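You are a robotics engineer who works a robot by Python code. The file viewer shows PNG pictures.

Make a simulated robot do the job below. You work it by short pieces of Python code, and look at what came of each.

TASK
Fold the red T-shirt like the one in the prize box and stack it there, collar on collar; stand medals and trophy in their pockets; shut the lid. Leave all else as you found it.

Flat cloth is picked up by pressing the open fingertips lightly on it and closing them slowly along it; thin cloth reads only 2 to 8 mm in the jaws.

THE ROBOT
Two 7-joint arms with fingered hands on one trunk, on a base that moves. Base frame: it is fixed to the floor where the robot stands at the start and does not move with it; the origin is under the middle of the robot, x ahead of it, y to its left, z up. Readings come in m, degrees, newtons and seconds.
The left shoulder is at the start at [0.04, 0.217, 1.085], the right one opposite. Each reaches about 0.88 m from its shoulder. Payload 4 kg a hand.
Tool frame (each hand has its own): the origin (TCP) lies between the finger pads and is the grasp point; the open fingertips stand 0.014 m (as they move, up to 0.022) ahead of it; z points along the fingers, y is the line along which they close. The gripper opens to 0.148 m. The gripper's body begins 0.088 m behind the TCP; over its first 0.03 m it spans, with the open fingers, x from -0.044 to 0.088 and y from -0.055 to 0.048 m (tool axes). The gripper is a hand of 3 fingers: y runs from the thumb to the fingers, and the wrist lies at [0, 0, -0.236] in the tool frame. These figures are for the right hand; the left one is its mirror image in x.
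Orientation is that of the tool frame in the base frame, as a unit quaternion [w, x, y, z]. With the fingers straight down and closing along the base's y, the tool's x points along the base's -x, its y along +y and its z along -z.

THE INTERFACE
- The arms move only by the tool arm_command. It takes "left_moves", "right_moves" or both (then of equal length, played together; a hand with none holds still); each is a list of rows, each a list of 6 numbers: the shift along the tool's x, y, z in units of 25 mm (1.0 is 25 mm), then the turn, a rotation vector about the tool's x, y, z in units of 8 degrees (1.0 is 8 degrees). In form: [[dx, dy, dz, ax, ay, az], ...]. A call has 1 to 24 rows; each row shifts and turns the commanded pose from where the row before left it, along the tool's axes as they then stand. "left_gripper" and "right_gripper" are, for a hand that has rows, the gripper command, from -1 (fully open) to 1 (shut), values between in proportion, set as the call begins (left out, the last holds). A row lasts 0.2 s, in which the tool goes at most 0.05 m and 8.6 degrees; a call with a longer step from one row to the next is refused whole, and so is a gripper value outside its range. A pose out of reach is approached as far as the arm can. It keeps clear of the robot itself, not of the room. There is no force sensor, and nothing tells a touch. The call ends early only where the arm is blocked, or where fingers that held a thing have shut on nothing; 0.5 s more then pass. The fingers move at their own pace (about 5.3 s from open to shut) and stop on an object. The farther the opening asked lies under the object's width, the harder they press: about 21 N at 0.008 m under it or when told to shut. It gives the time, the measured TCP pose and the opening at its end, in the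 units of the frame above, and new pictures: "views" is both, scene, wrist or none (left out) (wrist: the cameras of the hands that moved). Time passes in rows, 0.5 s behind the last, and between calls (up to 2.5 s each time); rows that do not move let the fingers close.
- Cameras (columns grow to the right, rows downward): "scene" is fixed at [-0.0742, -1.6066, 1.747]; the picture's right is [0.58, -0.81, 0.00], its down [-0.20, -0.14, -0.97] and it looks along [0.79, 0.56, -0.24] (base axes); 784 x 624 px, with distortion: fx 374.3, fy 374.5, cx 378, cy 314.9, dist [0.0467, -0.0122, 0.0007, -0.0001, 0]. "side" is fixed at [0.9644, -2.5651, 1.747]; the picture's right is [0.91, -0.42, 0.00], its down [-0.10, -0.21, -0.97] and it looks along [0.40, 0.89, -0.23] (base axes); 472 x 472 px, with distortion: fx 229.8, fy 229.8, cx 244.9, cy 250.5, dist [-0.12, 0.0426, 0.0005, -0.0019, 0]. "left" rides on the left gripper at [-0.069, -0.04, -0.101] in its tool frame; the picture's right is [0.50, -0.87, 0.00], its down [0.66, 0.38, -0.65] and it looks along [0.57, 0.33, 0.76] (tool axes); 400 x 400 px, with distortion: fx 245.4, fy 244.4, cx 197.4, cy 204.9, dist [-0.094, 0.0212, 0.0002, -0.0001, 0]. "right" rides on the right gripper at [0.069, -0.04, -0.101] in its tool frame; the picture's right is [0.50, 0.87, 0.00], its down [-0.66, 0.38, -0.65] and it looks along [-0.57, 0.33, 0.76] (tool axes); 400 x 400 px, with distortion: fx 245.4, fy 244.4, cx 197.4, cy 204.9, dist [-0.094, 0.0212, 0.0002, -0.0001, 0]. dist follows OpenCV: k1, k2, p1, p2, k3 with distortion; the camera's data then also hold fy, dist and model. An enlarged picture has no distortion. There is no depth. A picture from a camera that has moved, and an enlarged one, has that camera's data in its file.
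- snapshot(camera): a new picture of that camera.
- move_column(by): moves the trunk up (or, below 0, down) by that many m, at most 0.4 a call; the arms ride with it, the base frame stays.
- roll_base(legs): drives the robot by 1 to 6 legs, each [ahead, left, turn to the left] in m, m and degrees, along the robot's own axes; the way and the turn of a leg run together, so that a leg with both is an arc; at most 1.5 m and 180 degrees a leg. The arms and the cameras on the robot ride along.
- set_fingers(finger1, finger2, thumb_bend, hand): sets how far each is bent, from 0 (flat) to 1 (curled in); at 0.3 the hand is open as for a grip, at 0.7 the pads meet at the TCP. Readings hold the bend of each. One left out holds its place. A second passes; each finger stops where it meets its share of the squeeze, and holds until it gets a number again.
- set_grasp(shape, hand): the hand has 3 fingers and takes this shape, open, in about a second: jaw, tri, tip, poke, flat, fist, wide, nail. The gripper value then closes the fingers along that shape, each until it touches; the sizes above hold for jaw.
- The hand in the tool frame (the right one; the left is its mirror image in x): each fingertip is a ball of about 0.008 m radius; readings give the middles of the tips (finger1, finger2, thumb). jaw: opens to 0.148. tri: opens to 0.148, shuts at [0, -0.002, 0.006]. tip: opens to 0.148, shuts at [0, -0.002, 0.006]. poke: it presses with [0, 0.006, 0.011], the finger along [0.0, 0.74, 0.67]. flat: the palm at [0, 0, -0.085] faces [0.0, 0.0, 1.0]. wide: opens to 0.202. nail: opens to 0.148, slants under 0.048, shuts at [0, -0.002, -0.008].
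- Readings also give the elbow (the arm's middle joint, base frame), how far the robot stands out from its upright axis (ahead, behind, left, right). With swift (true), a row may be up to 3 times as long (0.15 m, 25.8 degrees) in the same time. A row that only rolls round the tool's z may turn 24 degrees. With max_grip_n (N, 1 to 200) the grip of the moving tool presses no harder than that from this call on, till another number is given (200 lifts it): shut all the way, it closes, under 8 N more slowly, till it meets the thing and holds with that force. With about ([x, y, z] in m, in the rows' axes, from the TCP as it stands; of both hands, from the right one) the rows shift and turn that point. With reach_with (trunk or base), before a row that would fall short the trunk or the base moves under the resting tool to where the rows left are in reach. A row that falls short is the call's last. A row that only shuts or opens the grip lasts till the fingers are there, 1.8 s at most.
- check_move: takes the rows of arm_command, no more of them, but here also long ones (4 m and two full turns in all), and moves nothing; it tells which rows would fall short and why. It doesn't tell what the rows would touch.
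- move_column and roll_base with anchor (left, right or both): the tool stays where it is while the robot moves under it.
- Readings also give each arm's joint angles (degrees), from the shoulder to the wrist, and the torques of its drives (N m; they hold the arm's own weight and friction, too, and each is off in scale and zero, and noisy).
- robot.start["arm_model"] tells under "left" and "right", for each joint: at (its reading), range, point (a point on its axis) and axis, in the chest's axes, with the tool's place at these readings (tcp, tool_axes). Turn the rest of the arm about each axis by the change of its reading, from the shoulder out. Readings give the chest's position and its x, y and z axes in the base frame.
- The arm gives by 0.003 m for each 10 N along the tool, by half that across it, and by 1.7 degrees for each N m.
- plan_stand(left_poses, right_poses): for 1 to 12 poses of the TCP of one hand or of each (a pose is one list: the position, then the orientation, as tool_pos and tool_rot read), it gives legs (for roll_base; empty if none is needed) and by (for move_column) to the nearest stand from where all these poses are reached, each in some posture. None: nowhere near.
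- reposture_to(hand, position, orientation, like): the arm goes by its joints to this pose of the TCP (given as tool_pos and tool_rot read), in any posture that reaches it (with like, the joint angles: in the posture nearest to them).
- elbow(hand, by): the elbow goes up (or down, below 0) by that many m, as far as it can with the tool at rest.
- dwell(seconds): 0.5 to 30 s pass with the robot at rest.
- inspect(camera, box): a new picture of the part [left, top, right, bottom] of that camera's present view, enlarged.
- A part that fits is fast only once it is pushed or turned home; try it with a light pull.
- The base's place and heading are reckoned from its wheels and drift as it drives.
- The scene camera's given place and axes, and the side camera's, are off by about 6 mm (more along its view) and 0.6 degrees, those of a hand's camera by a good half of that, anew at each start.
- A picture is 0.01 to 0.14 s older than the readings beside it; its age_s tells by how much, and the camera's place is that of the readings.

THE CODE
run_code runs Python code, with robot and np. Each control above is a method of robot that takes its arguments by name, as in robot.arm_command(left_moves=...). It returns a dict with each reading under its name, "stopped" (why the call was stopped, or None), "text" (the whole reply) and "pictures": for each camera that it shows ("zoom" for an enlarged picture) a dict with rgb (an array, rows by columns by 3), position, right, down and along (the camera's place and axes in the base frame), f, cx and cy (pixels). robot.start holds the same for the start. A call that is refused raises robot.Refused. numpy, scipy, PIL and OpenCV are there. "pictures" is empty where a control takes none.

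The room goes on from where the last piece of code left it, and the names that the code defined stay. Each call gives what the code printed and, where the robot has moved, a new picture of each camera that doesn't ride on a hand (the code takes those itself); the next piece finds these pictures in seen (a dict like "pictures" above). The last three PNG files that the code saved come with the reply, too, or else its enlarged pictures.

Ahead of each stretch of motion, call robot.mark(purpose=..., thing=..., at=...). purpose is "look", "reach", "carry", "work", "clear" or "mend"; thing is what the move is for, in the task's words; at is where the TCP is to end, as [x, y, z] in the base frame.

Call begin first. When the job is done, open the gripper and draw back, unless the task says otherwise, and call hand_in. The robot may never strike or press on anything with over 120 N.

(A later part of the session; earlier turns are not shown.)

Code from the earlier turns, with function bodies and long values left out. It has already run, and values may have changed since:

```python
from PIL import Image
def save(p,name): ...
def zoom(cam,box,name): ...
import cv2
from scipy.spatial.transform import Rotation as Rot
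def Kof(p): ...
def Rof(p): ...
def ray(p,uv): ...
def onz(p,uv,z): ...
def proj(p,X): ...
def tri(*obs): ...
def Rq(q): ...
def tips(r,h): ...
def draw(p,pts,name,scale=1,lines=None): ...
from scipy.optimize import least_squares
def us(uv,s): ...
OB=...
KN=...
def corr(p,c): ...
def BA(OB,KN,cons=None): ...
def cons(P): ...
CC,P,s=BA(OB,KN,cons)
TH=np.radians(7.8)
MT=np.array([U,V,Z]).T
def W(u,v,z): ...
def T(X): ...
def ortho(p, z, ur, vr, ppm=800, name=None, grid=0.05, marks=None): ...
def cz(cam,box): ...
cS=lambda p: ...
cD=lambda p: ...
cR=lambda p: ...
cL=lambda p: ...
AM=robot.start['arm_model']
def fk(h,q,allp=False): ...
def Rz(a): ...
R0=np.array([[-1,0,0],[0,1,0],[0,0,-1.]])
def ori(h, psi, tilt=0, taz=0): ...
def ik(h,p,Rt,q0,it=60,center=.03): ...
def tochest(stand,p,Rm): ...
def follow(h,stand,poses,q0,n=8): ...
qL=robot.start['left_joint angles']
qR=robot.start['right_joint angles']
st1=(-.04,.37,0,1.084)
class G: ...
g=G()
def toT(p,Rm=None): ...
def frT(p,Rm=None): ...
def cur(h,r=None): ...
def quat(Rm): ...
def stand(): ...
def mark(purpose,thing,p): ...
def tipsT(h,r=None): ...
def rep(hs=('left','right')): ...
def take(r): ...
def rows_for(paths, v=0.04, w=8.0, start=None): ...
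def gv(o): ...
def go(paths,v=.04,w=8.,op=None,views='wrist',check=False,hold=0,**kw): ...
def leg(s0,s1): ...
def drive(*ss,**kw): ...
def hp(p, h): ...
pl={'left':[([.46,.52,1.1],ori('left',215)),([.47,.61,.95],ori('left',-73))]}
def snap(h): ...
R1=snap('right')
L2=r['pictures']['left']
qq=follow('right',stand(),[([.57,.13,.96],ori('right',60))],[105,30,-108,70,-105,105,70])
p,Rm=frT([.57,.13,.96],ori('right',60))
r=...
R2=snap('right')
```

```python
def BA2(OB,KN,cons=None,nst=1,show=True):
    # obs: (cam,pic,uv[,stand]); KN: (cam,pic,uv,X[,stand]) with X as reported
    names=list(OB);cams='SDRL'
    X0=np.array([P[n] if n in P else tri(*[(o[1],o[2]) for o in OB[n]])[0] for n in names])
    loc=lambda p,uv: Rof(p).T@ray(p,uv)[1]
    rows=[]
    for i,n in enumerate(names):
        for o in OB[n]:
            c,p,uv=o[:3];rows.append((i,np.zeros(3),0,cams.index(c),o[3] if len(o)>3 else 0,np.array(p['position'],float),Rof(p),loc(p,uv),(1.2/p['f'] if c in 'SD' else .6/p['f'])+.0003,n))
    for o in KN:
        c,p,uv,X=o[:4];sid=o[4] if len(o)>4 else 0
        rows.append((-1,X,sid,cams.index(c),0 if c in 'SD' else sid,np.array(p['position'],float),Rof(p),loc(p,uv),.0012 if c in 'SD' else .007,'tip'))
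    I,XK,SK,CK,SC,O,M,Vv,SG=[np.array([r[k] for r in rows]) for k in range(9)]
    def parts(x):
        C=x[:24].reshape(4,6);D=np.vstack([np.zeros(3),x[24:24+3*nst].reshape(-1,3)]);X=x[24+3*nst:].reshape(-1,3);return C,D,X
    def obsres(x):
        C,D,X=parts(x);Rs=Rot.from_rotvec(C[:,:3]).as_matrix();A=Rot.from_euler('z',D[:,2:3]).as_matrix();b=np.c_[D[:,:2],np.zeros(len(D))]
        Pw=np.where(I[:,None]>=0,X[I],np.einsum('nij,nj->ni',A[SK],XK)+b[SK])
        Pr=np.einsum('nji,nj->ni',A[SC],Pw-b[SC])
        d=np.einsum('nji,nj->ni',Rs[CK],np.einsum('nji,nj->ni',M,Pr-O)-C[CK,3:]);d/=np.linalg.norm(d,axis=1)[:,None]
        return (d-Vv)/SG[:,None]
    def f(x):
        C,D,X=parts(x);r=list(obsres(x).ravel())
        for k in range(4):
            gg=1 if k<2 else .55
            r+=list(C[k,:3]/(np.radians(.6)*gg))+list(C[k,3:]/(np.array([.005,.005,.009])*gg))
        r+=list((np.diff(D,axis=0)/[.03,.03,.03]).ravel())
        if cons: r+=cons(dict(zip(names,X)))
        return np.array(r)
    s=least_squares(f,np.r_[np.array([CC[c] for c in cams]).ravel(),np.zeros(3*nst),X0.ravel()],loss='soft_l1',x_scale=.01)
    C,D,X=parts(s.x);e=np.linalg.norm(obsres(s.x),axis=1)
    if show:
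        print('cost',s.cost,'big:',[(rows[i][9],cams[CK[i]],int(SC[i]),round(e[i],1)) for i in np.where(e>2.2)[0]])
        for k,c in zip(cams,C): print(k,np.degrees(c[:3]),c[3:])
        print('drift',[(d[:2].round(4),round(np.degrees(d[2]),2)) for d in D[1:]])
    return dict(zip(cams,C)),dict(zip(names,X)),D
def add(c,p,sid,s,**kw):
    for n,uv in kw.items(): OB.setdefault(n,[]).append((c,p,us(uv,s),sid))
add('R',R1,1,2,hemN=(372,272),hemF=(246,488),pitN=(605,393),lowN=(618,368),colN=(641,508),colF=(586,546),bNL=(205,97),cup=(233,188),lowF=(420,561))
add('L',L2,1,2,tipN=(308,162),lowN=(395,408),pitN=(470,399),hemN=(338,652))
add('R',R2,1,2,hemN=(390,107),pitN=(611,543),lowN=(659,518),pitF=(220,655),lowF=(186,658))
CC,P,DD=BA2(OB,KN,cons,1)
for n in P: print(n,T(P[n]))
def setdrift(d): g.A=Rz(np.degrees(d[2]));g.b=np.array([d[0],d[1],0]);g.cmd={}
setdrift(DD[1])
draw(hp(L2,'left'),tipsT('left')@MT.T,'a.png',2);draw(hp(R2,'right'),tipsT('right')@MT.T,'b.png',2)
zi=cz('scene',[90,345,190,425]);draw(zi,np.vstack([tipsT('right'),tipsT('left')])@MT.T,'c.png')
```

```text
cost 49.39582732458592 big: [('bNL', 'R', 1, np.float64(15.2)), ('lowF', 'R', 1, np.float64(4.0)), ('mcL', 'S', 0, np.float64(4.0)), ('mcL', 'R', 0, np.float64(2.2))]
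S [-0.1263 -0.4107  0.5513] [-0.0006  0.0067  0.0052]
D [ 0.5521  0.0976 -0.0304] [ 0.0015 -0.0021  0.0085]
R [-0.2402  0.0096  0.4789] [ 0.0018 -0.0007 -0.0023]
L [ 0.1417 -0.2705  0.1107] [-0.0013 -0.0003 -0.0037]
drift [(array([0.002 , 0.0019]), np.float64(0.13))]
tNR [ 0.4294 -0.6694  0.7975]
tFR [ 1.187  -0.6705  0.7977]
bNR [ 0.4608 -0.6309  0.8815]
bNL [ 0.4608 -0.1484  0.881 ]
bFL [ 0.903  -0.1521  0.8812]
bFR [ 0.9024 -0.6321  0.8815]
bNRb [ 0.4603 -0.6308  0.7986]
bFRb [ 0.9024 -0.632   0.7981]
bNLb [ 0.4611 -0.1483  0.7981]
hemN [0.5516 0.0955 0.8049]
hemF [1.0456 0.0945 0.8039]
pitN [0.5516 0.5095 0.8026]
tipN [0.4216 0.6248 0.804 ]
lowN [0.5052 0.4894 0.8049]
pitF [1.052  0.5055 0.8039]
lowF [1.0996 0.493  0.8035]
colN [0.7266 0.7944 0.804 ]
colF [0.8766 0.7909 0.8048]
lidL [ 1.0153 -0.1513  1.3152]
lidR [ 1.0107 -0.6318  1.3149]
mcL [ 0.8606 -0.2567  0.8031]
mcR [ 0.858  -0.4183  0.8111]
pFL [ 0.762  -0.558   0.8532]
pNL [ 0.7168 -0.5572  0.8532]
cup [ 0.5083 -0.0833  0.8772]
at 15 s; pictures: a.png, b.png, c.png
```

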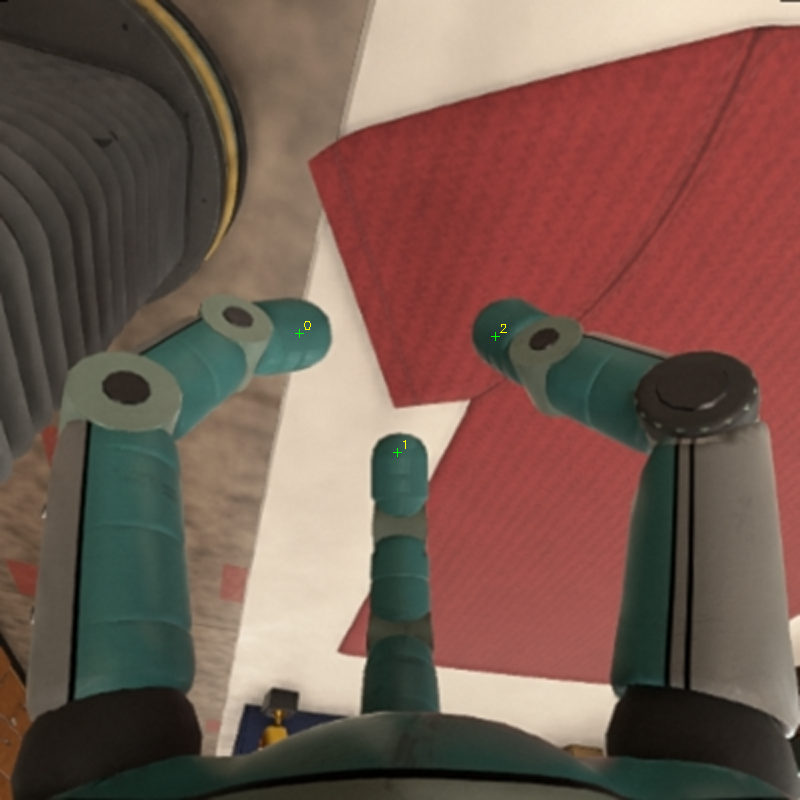

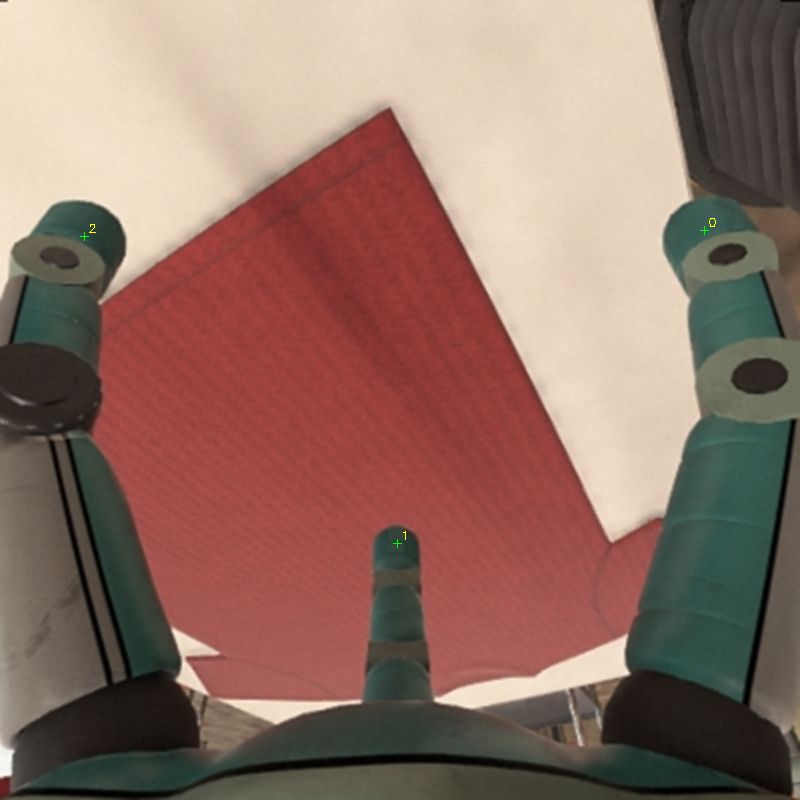

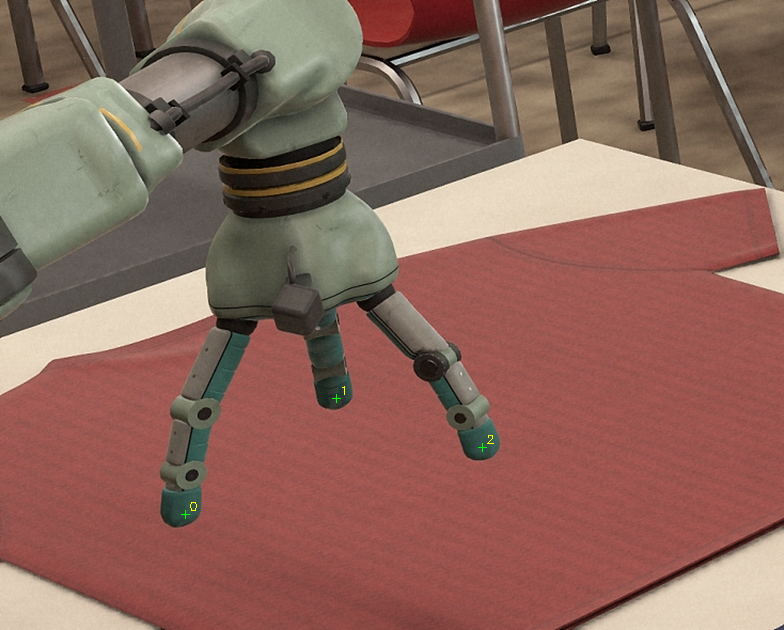

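```python
o=OB['bNL'].pop();OB['bNLb'].append(o);OB['lowF'].pop(-2);OB.pop('mcL')
CC,P,DD=BA2(OB,KN,cons,1);setdrift(DD[1])
for n in ['tNR','hemN','tipN','pitN','hemF']: print(n,T(P[n]))
gL=np.array([.468,.614]);gR=np.array([.582,.131])
mark('reach','red T-shirt, near sleeve and hem corner',[*gR,.815])
r=go({'left':[([*gL,.83],ori('left',-73))],'right':[([*gR,.83],ori('right',60))]},v=.016,op={'right':.044},hold=8)
rep();L3=r['pictures']['left'];R3=r['pictures']['right']
print(tipsT('left'),tipsT('right'))
draw(hp(L3,'left'),np.array([P['tipN'],P['lowN'],P['pitN']]),'a.png',2);draw(hp(R3,'right'),np.array([P['hemN'],P['pitN']]),'b.png',2)
zi=cz('scene',[35,375,165,465]);draw(zi,np.vstack([tipsT('right'),tipsT('left')])@MT.T,'c.png')
```

```text
cost 19.028354048194878 big: []
S [-0.1399 -0.4379  0.5433] [0.0001 0.0063 0.0054]
D [ 0.5283  0.087  -0.0103] [ 0.0001 -0.0024  0.0108]
R [-0.2116  0.0716  0.4565] [ 0.0006 -0.0011 -0.0026]
L [ 0.1151 -0.2177  0.0636] [-0.0018 -0.0003 -0.0026]
drift [(array([-0.0005,  0.0057]), np.float64(-0.08))]
tNR [ 0.429  -0.67    0.7983]
hemN [0.5507 0.0965 0.8041]
tipN [0.4217 0.6265 0.8032]
pitN [0.5514 0.5111 0.8021]
hemF [1.0445 0.0942 0.8036]
left rows 17 err mm [ 0.2 -0.6 -0.5] deg [ 0.2 -0.2  0.2]
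right rows 17 err mm [0.3 0.  0.5] deg [-0.1 -0.1  0.2]
t 18.7 stopped None stand [-0.0313  0.3699  0.1231  1.084 ]
  left [0.4682 0.6134 0.8295] zax [ 0.004  0.003 -1.   ] open 0.0444 q [94.3, 45.2, -99.4, 102.2, -119.8, 100.1, 73.2] tau [19.52, -1.44, 6.49, 1.81, -0.06, 0.3, -0.02]
  right [0.5823 0.131  0.8305] zax [ 0.002 -0.002 -1.   ] open 0.0437 q [96.9, 30.1, -107.5, 67.6, -107.8, 94.6, 66.8] tau [20.56, -0.85, 6.75, -0.98, 0.14, 0.05, -0.09]
[[0.4391 0.62   0.8229]
 [0.477  0.5848 0.8228]
 [0.4887 0.6347 0.8236]] [[0.5524 0.1308 0.8241]
 [0.5964 0.1566 0.8245]
 [0.597  0.1053 0.8249]]
at 19 s; pictures: scene, side, a.png, b.png, c.png
```

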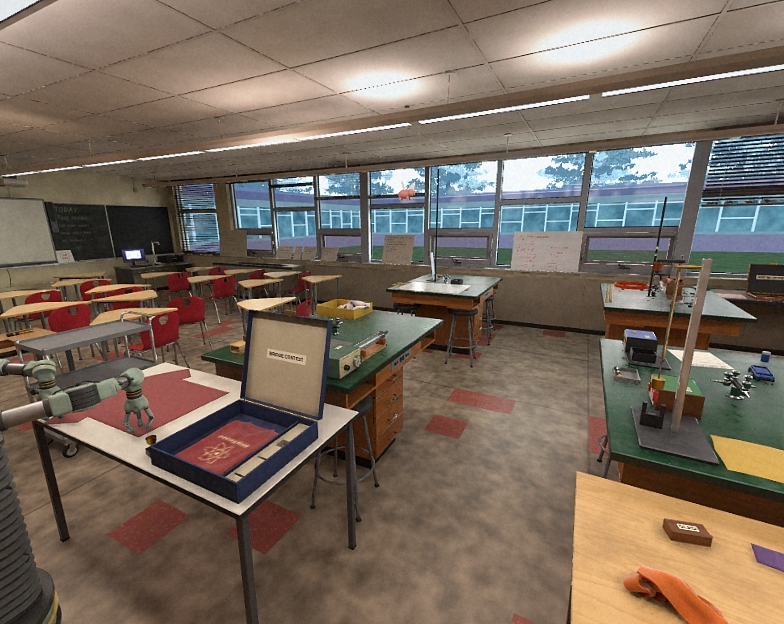

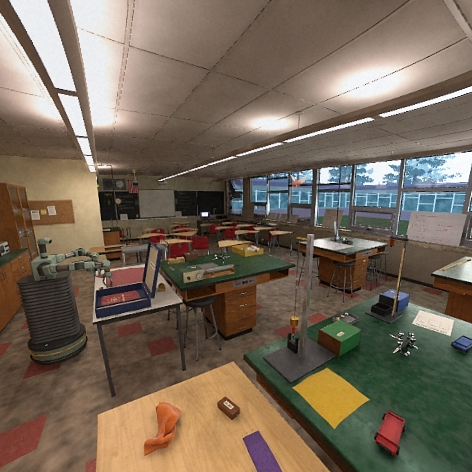

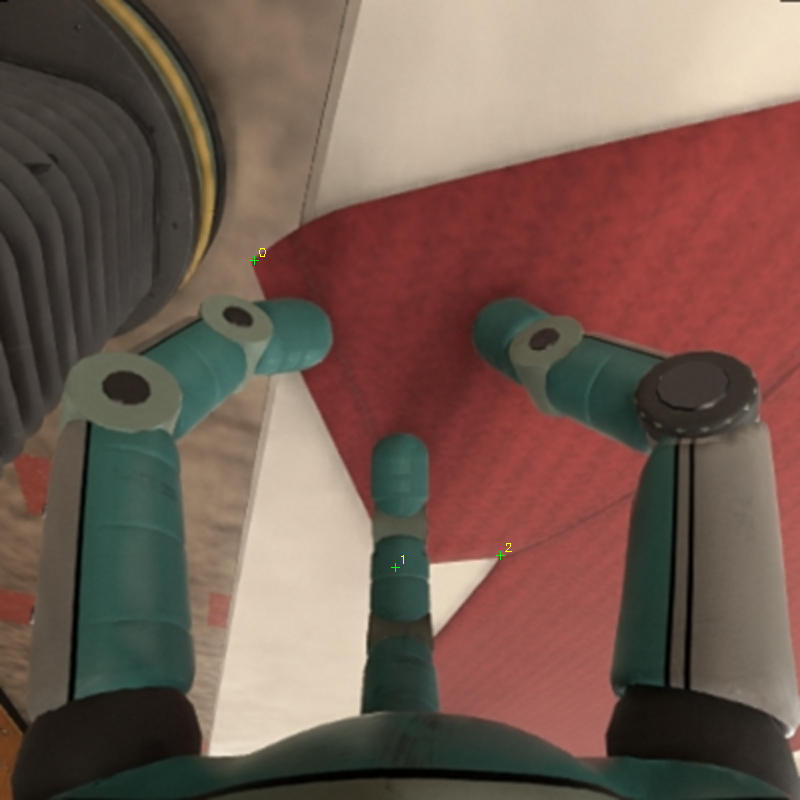

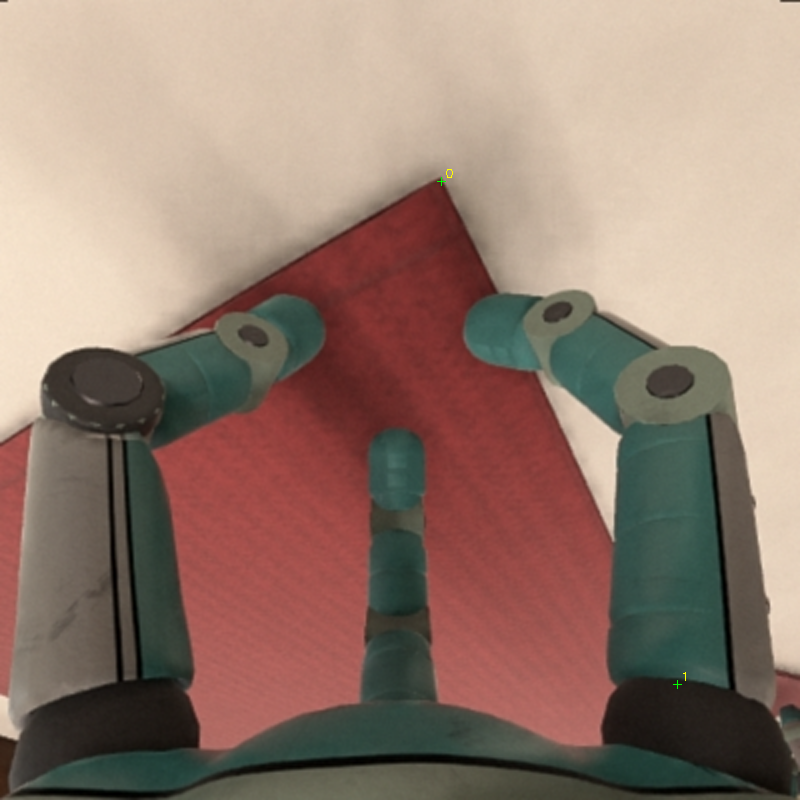

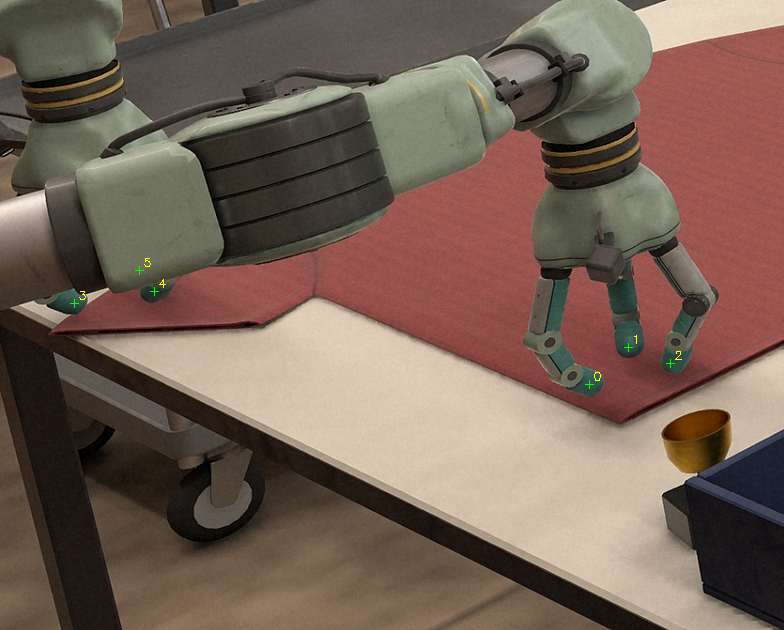

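```python
r=go({'left':[([*gL,.815],None)],'right':[([*gR,.8145],None)]},v=.005)
rep();print(tipsT('left'),tipsT('right'))
draw(r['pictures']['left'],None,'a.png',2);draw(r['pictures']['right'],None,'b.png',2)
zi=cz('scene',[115,405,165,445]);draw(zi,None,'c.png')
```

```text
left rows 4 err mm [ 0.4 -0.5  1.1] deg [ 0.3 -0.3  0.2]
right rows 4 err mm [0.1 0.3 2.2] deg [-0.  -0.4  0.2]
t 19.9 stopped None stand [-0.0313  0.3699  0.1231  1.0841]
  left [0.4684 0.6135 0.8161] zax [ 0.004  0.005 -1.   ] open 0.0444 q [92.6, 45.1, -99.5, 102.0, -120.6, 98.6, 73.9] tau [17.93, -1.79, 5.62, 1.36, -0.13, 0.2, 0.02]
  right [0.5821 0.1313 0.8167] zax [ 0.006 -0.001 -1.   ] open 0.0441 q [95.4, 30.1, -107.3, 67.5, -108.2, 93.1, 67.6] tau [18.35, -0.53, 6.2, -0.33, 0.25, 0.05, -0.02]
[[0.4393 0.62   0.8095]
 [0.4772 0.5848 0.8093]
 [0.4889 0.6348 0.8103]] [[0.5523 0.131  0.8102]
 [0.5963 0.1568 0.8108]
 [0.5968 0.1056 0.8111]]
at 20 s; pictures: scene, side, a.png, b.png, c.png
```

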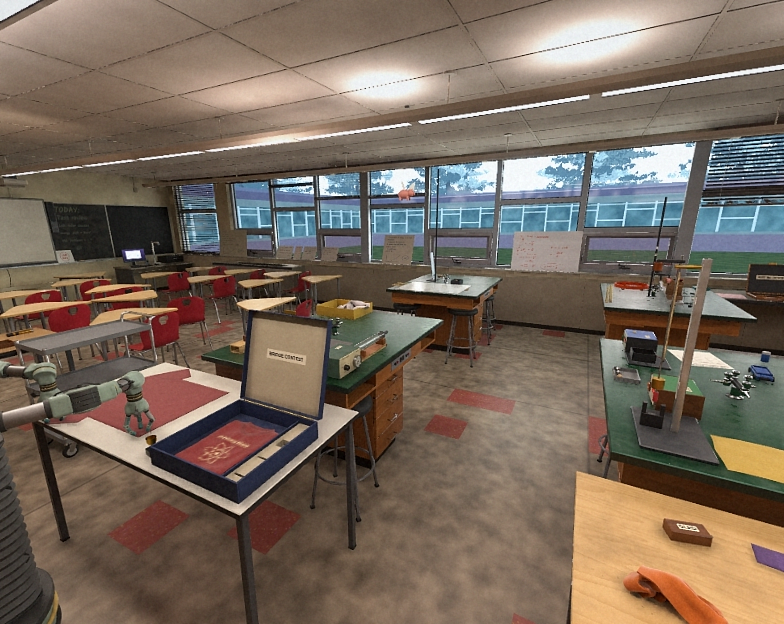

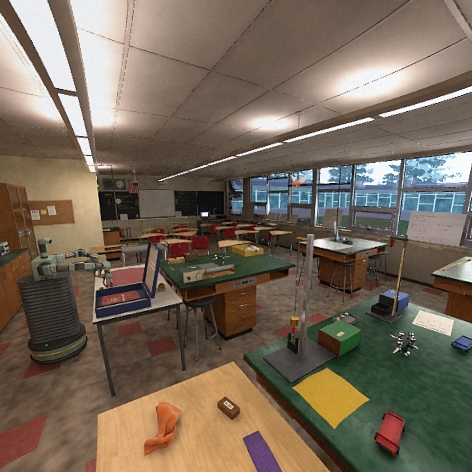

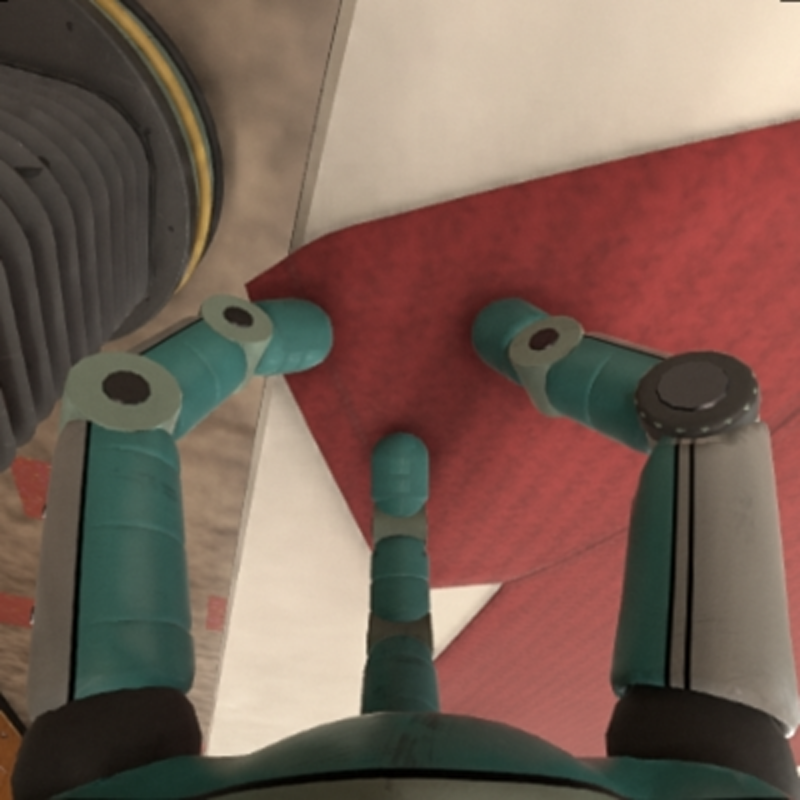

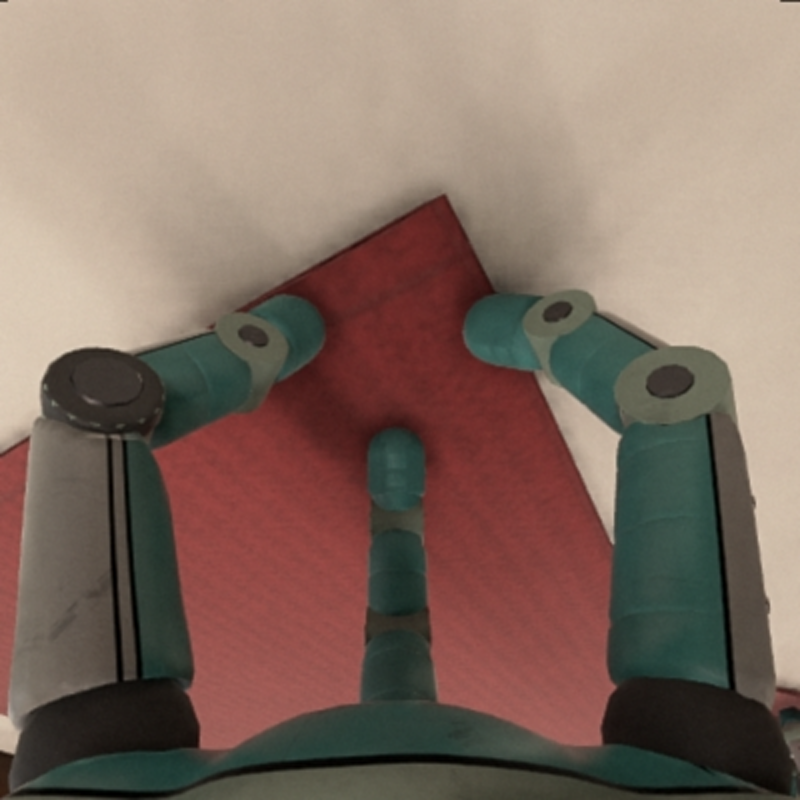

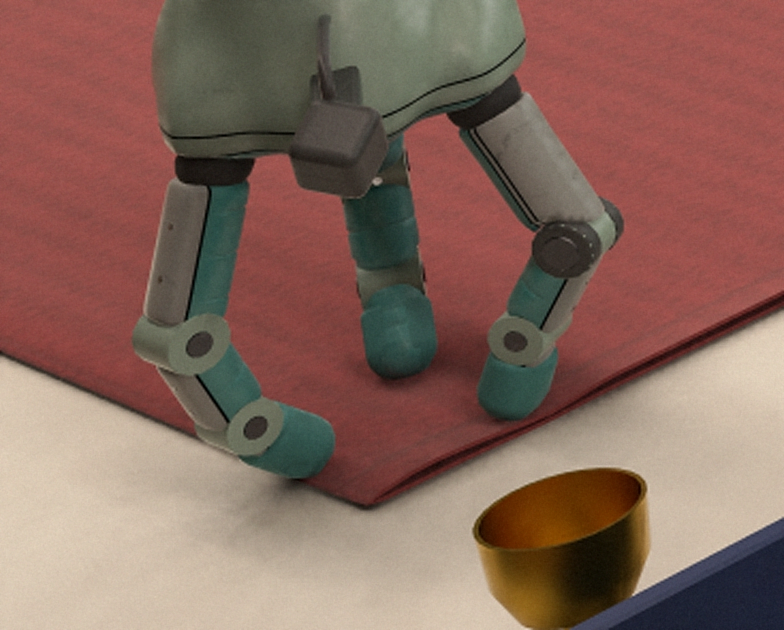

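```python
mark('work','red T-shirt, pinch the near side',[*gR,.8145])
r=go({'left':[([*gL,.815],None)],'right':[([*gR,.8145],None)]},op={'left':0,'right':0},hold=9)
rep();print(tipsT('left'),tipsT('right'))
draw(r['pictures']['left'],None,'a.png',2);draw(r['pictures']['right'],None,'b.png',2)
zi=cz('scene',[115,405,165,445]);draw(zi,None,'c.png')
```

```text
left rows 10 err mm [ 1.  -0.7  1.6] deg [ 0.2 -0.5  0.2]
right rows 10 err mm [-0.1  1.1  3.2] deg [-0.  -0.4  0.2]
t 24.0 stopped None stand [-0.0313  0.3699  0.1231  1.084 ]
  left [0.469  0.6133 0.8166] zax [ 0.008  0.003 -1.   ] open 0.0003 q [92.6, 45.1, -99.4, 101.9, -120.6, 98.5, 73.8] tau [16.97, -0.73, 5.12, 2.04, 0.17, 0.63, -0.05]
  right [0.5819 0.1321 0.8177] zax [ 0.006 -0.001 -1.   ] open 0.0 q [95.4, 30.0, -107.3, 67.3, -108.1, 93.2, 67.5] tau [17.26, -0.27, 5.12, -0.82, -0.04, -0.04, -0.05]
[[0.4576 0.6145 0.8096]
 [0.4708 0.6024 0.8113]
 [0.4722 0.6175 0.8108]] [[0.5754 0.1321 0.8106]
 [0.5879 0.1407 0.8099]
 [0.5873 0.1241 0.8117]]
at 24 s; pictures: scene, side, a.png, b.png, c.png
```

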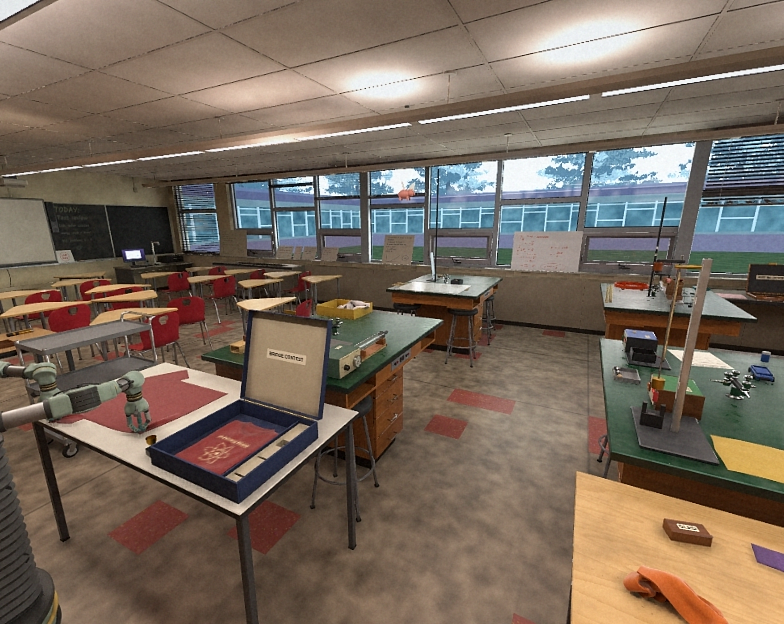

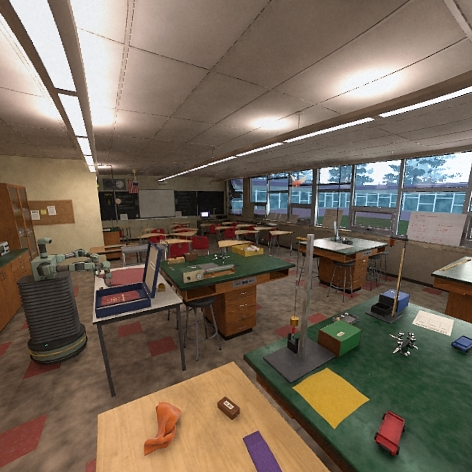

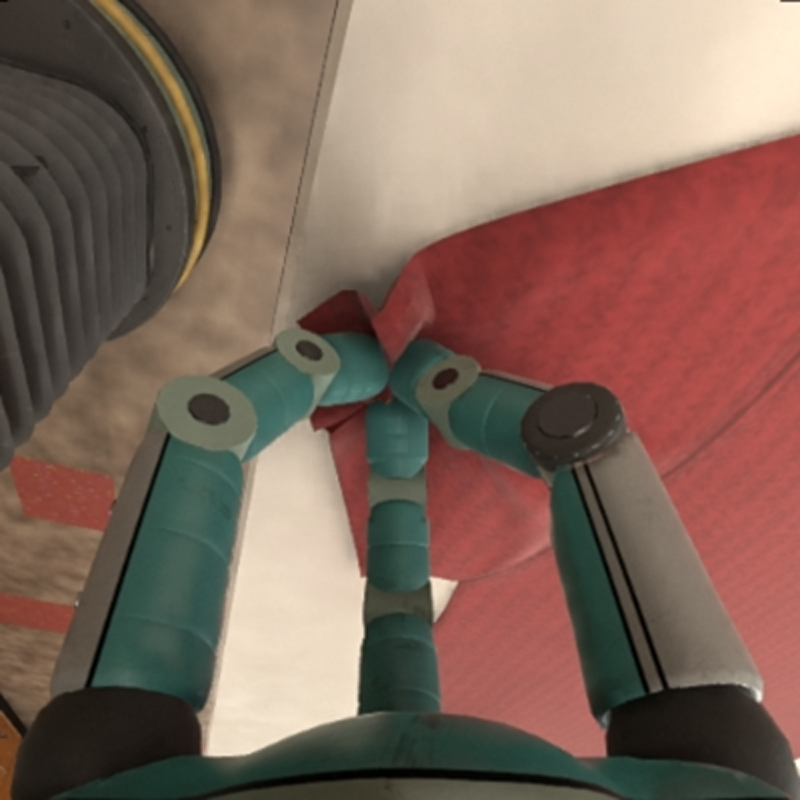

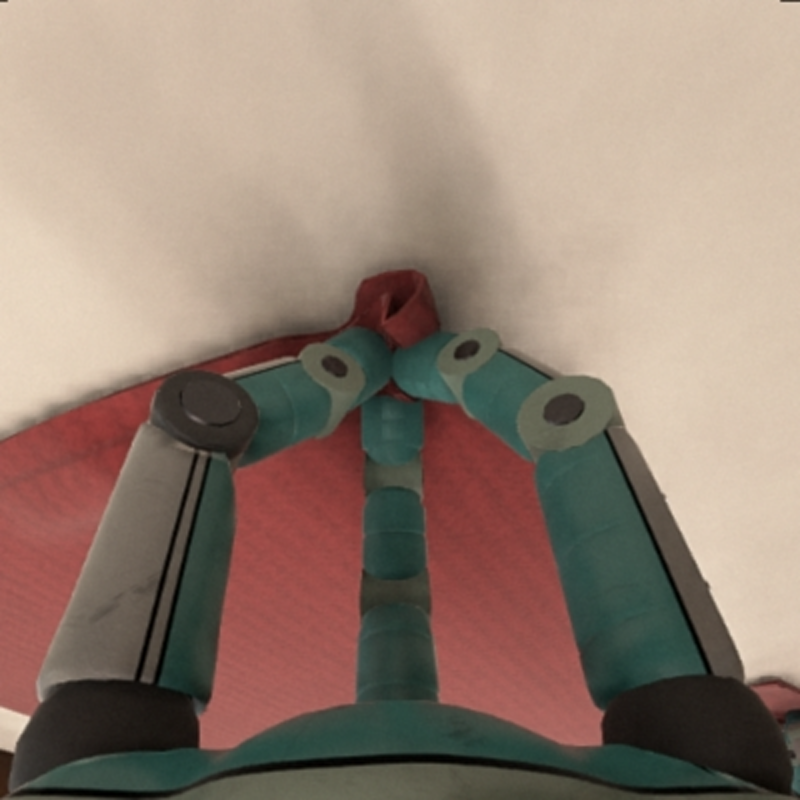

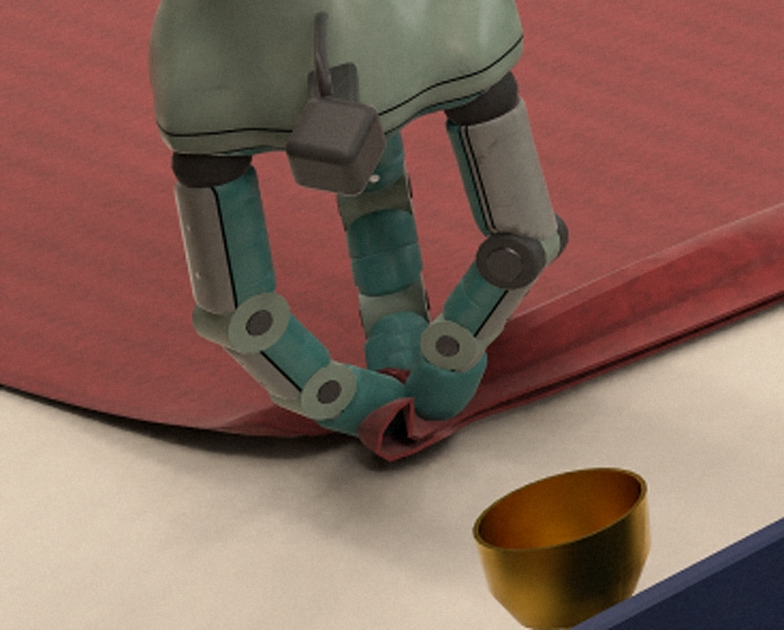

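```python
def top(name,z=.803,ur=(.35,1.25),vr=(-.05,.95),ppm=900,box=[15,345,245,475],marks=None):
    zs=cz('scene',box);ortho(zs,z,ur,vr,ppm,name,marks=marks);return zs
top('a.png')
mark('work','red T-shirt, draw it nearer',[gR[0]-.2,gR[1],.83])
r=go({'left':[([gL[0]-.005,gL[1],.828],None),([gL[0]-.05,gL[1],.835],None)],'right':[([gR[0]-.005,gR[1],.828],None),([gR[0]-.05,gR[1],.835],None)]},v=[.007,.012])
rep()
zs=top('b.png')
im=np.hstack([r['pictures']['left']['rgb'],r['pictures']['right']['rgb']]);Image.fromarray(np.vstack([cv2.resize(zs['rgb'],(800,643)),im])).save('c.png')
```

```text
left rows 7 err mm [ 0.7 -0.2 -0.7] deg [ 0.3 -0.3  0.2]
right rows 7 err mm [-0.1 -0.1  0.8] deg [-0.1 -0.2  0.2]
t 26.0 stopped None stand [-0.0313  0.3699  0.1231  1.084 ]
  left [0.4187 0.6138 0.8343] zax [ 0.004  0.005 -1.   ] open 0.0003 q [94.5, 49.9, -98.5, 114.3, -121.5, 101.5, 80.0] tau [17.51, -0.58, 6.67, 2.05, 0.1, 0.48, -0.04]
  right [0.5319 0.1309 0.8358] zax [ 0.004 -0.001 -1.   ] open 0.0 q [98.8, 37.2, -107.1, 84.5, -110.5, 94.2, 77.0] tau [18.74, -0.55, 7.23, -0.39, 0.14, 0.21, -0.04]
at 26 s; pictures: scene, side, a.png, b.png, c.png
```

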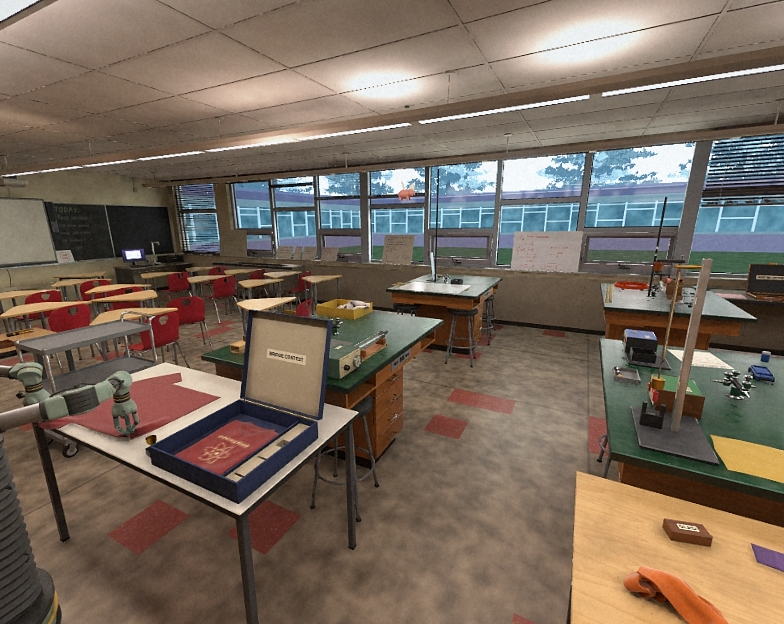

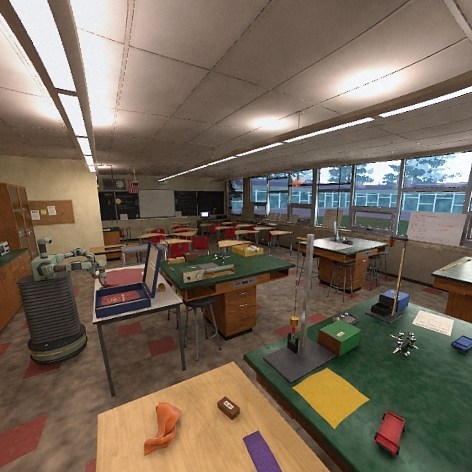

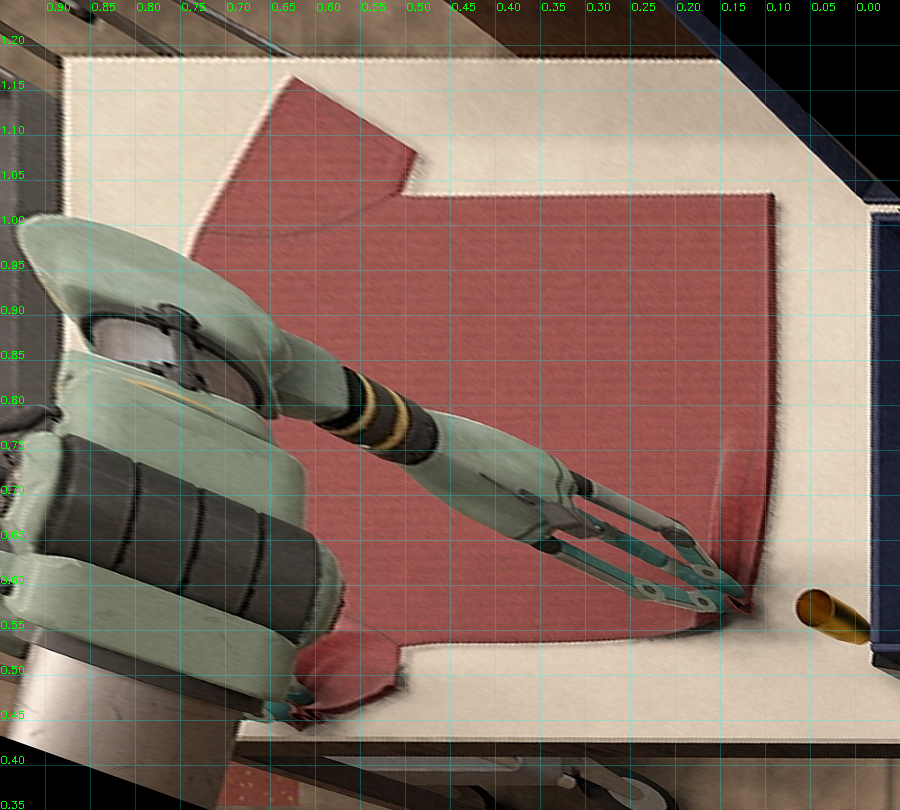

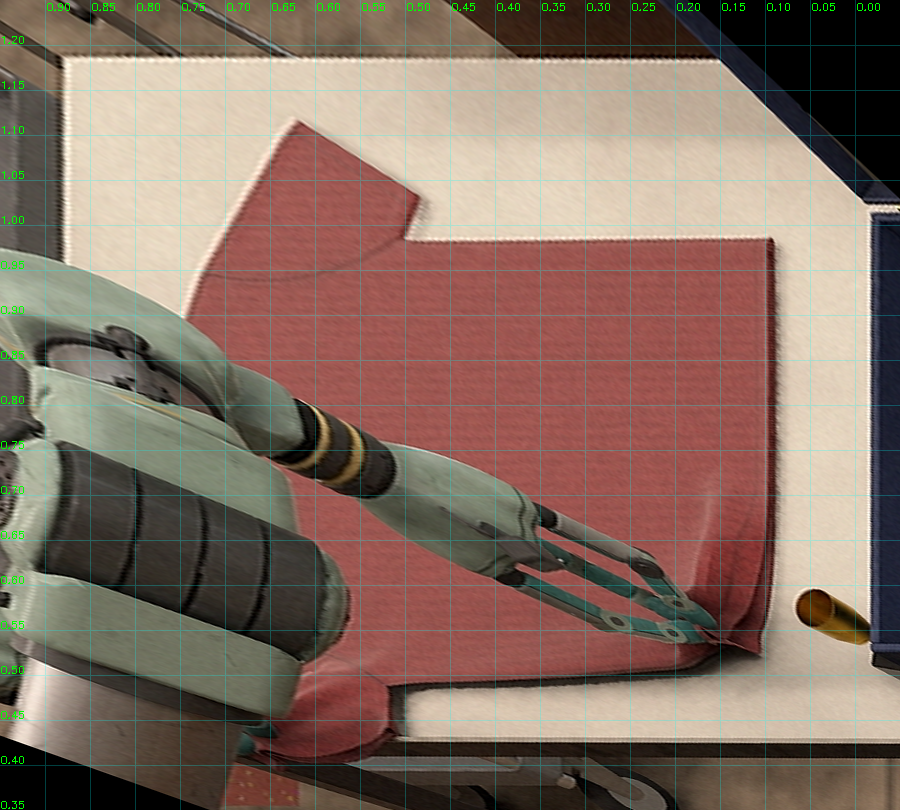

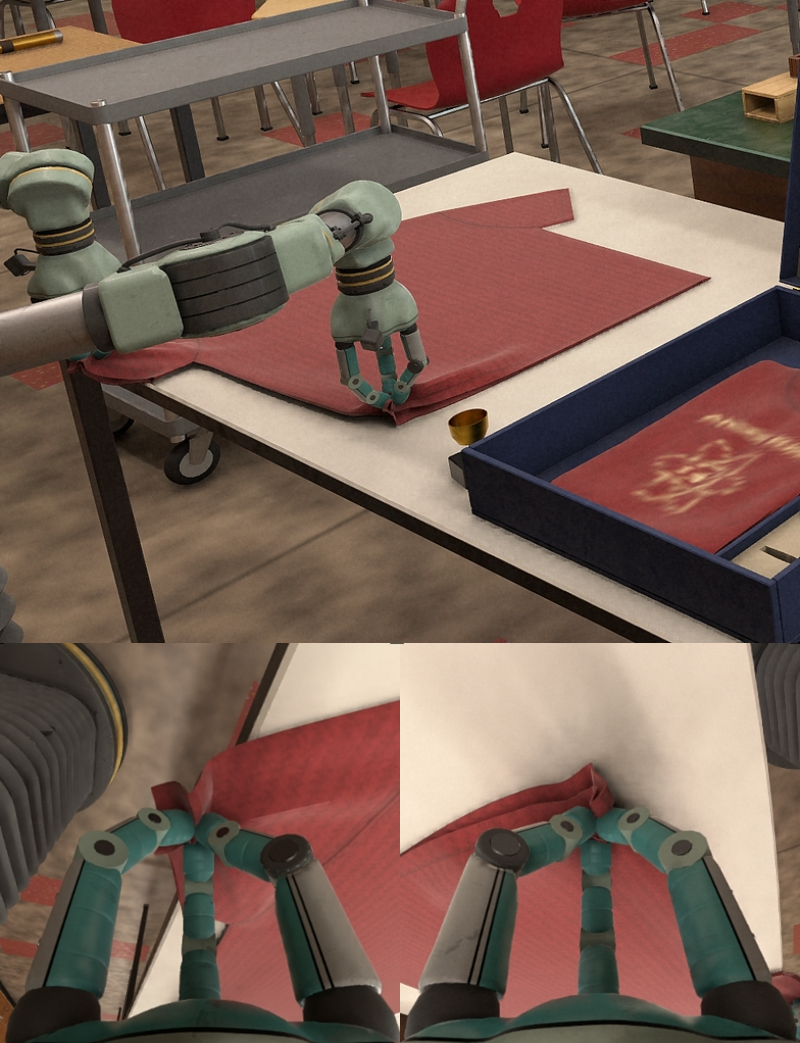

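```python
pl={'left':[([.276,gL[1],.838],ori('left',-73,8,180))],'right':[([.389,gR[1],.835],None)]}
go(pl,v=.016,check=True)
r=go(pl,v=.016)
rep()
zs=top('b.png',ur=(.2,1.1))
def combo(zs,r,name):
    ims=[r['pictures'][h]['rgb'] if h in r['pictures'] else snap(h)['rgb'] for h in ('left','right')]
    Image.fromarray(np.vstack([cv2.resize(zs['rgb'],(800,int(800*zs['rgb'].shape[0]/zs['rgb'].shape[1]))),np.hstack(ims)])).save(name)
combo(zs,r,'c.png')
draw(cz('side',[60,245,160,320]),None,'a.png',2)
```

```text
9 rows: every row is in reach
left fingertips at the last pose, as now bent (base frame): [[0.178, 0.638, 0.832], [0.193, 0.628, 0.832], [0.192, 0.643, 0.83]]
right fingertips at the last pose, as now bent (base frame): [[0.361, 0.175, 0.828], [0.373, 0.185, 0.828], [0.375, 0.168, 0.829]]
left rows 9 err mm [ 0.7 -1.4 -1. ] deg [-0.  -0.1  0.3]
right rows 9 err mm [ 0.3 -1.4 -0.1] deg [-0.1 -0.2  0.2]
t 28.3 stopped None stand [-0.0313  0.3699  0.1231  1.084 ]
  left [0.2767 0.6126 0.837 ] zax [-0.137 -0.001 -0.991] open 0.0003 q [92.2, 57.7, -95.7, 137.8, -118.2, 106.4, 93.2] tau [14.16, -1.82, 5.51, 2.34, 0.25, 0.64, -0.05]
  right [0.3893 0.1296 0.8349] zax [ 0.004 -0.001 -1.   ] open 0.0 q [100.2, 51.5, -106.0, 120.6, -118.0, 95.6, 99.1] tau [13.97, -1.31, 7.55, 0.12, 0.24, 0.18, -0.12]
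at 29 s; pictures: scene, side, b.png, c.png, a.png
```

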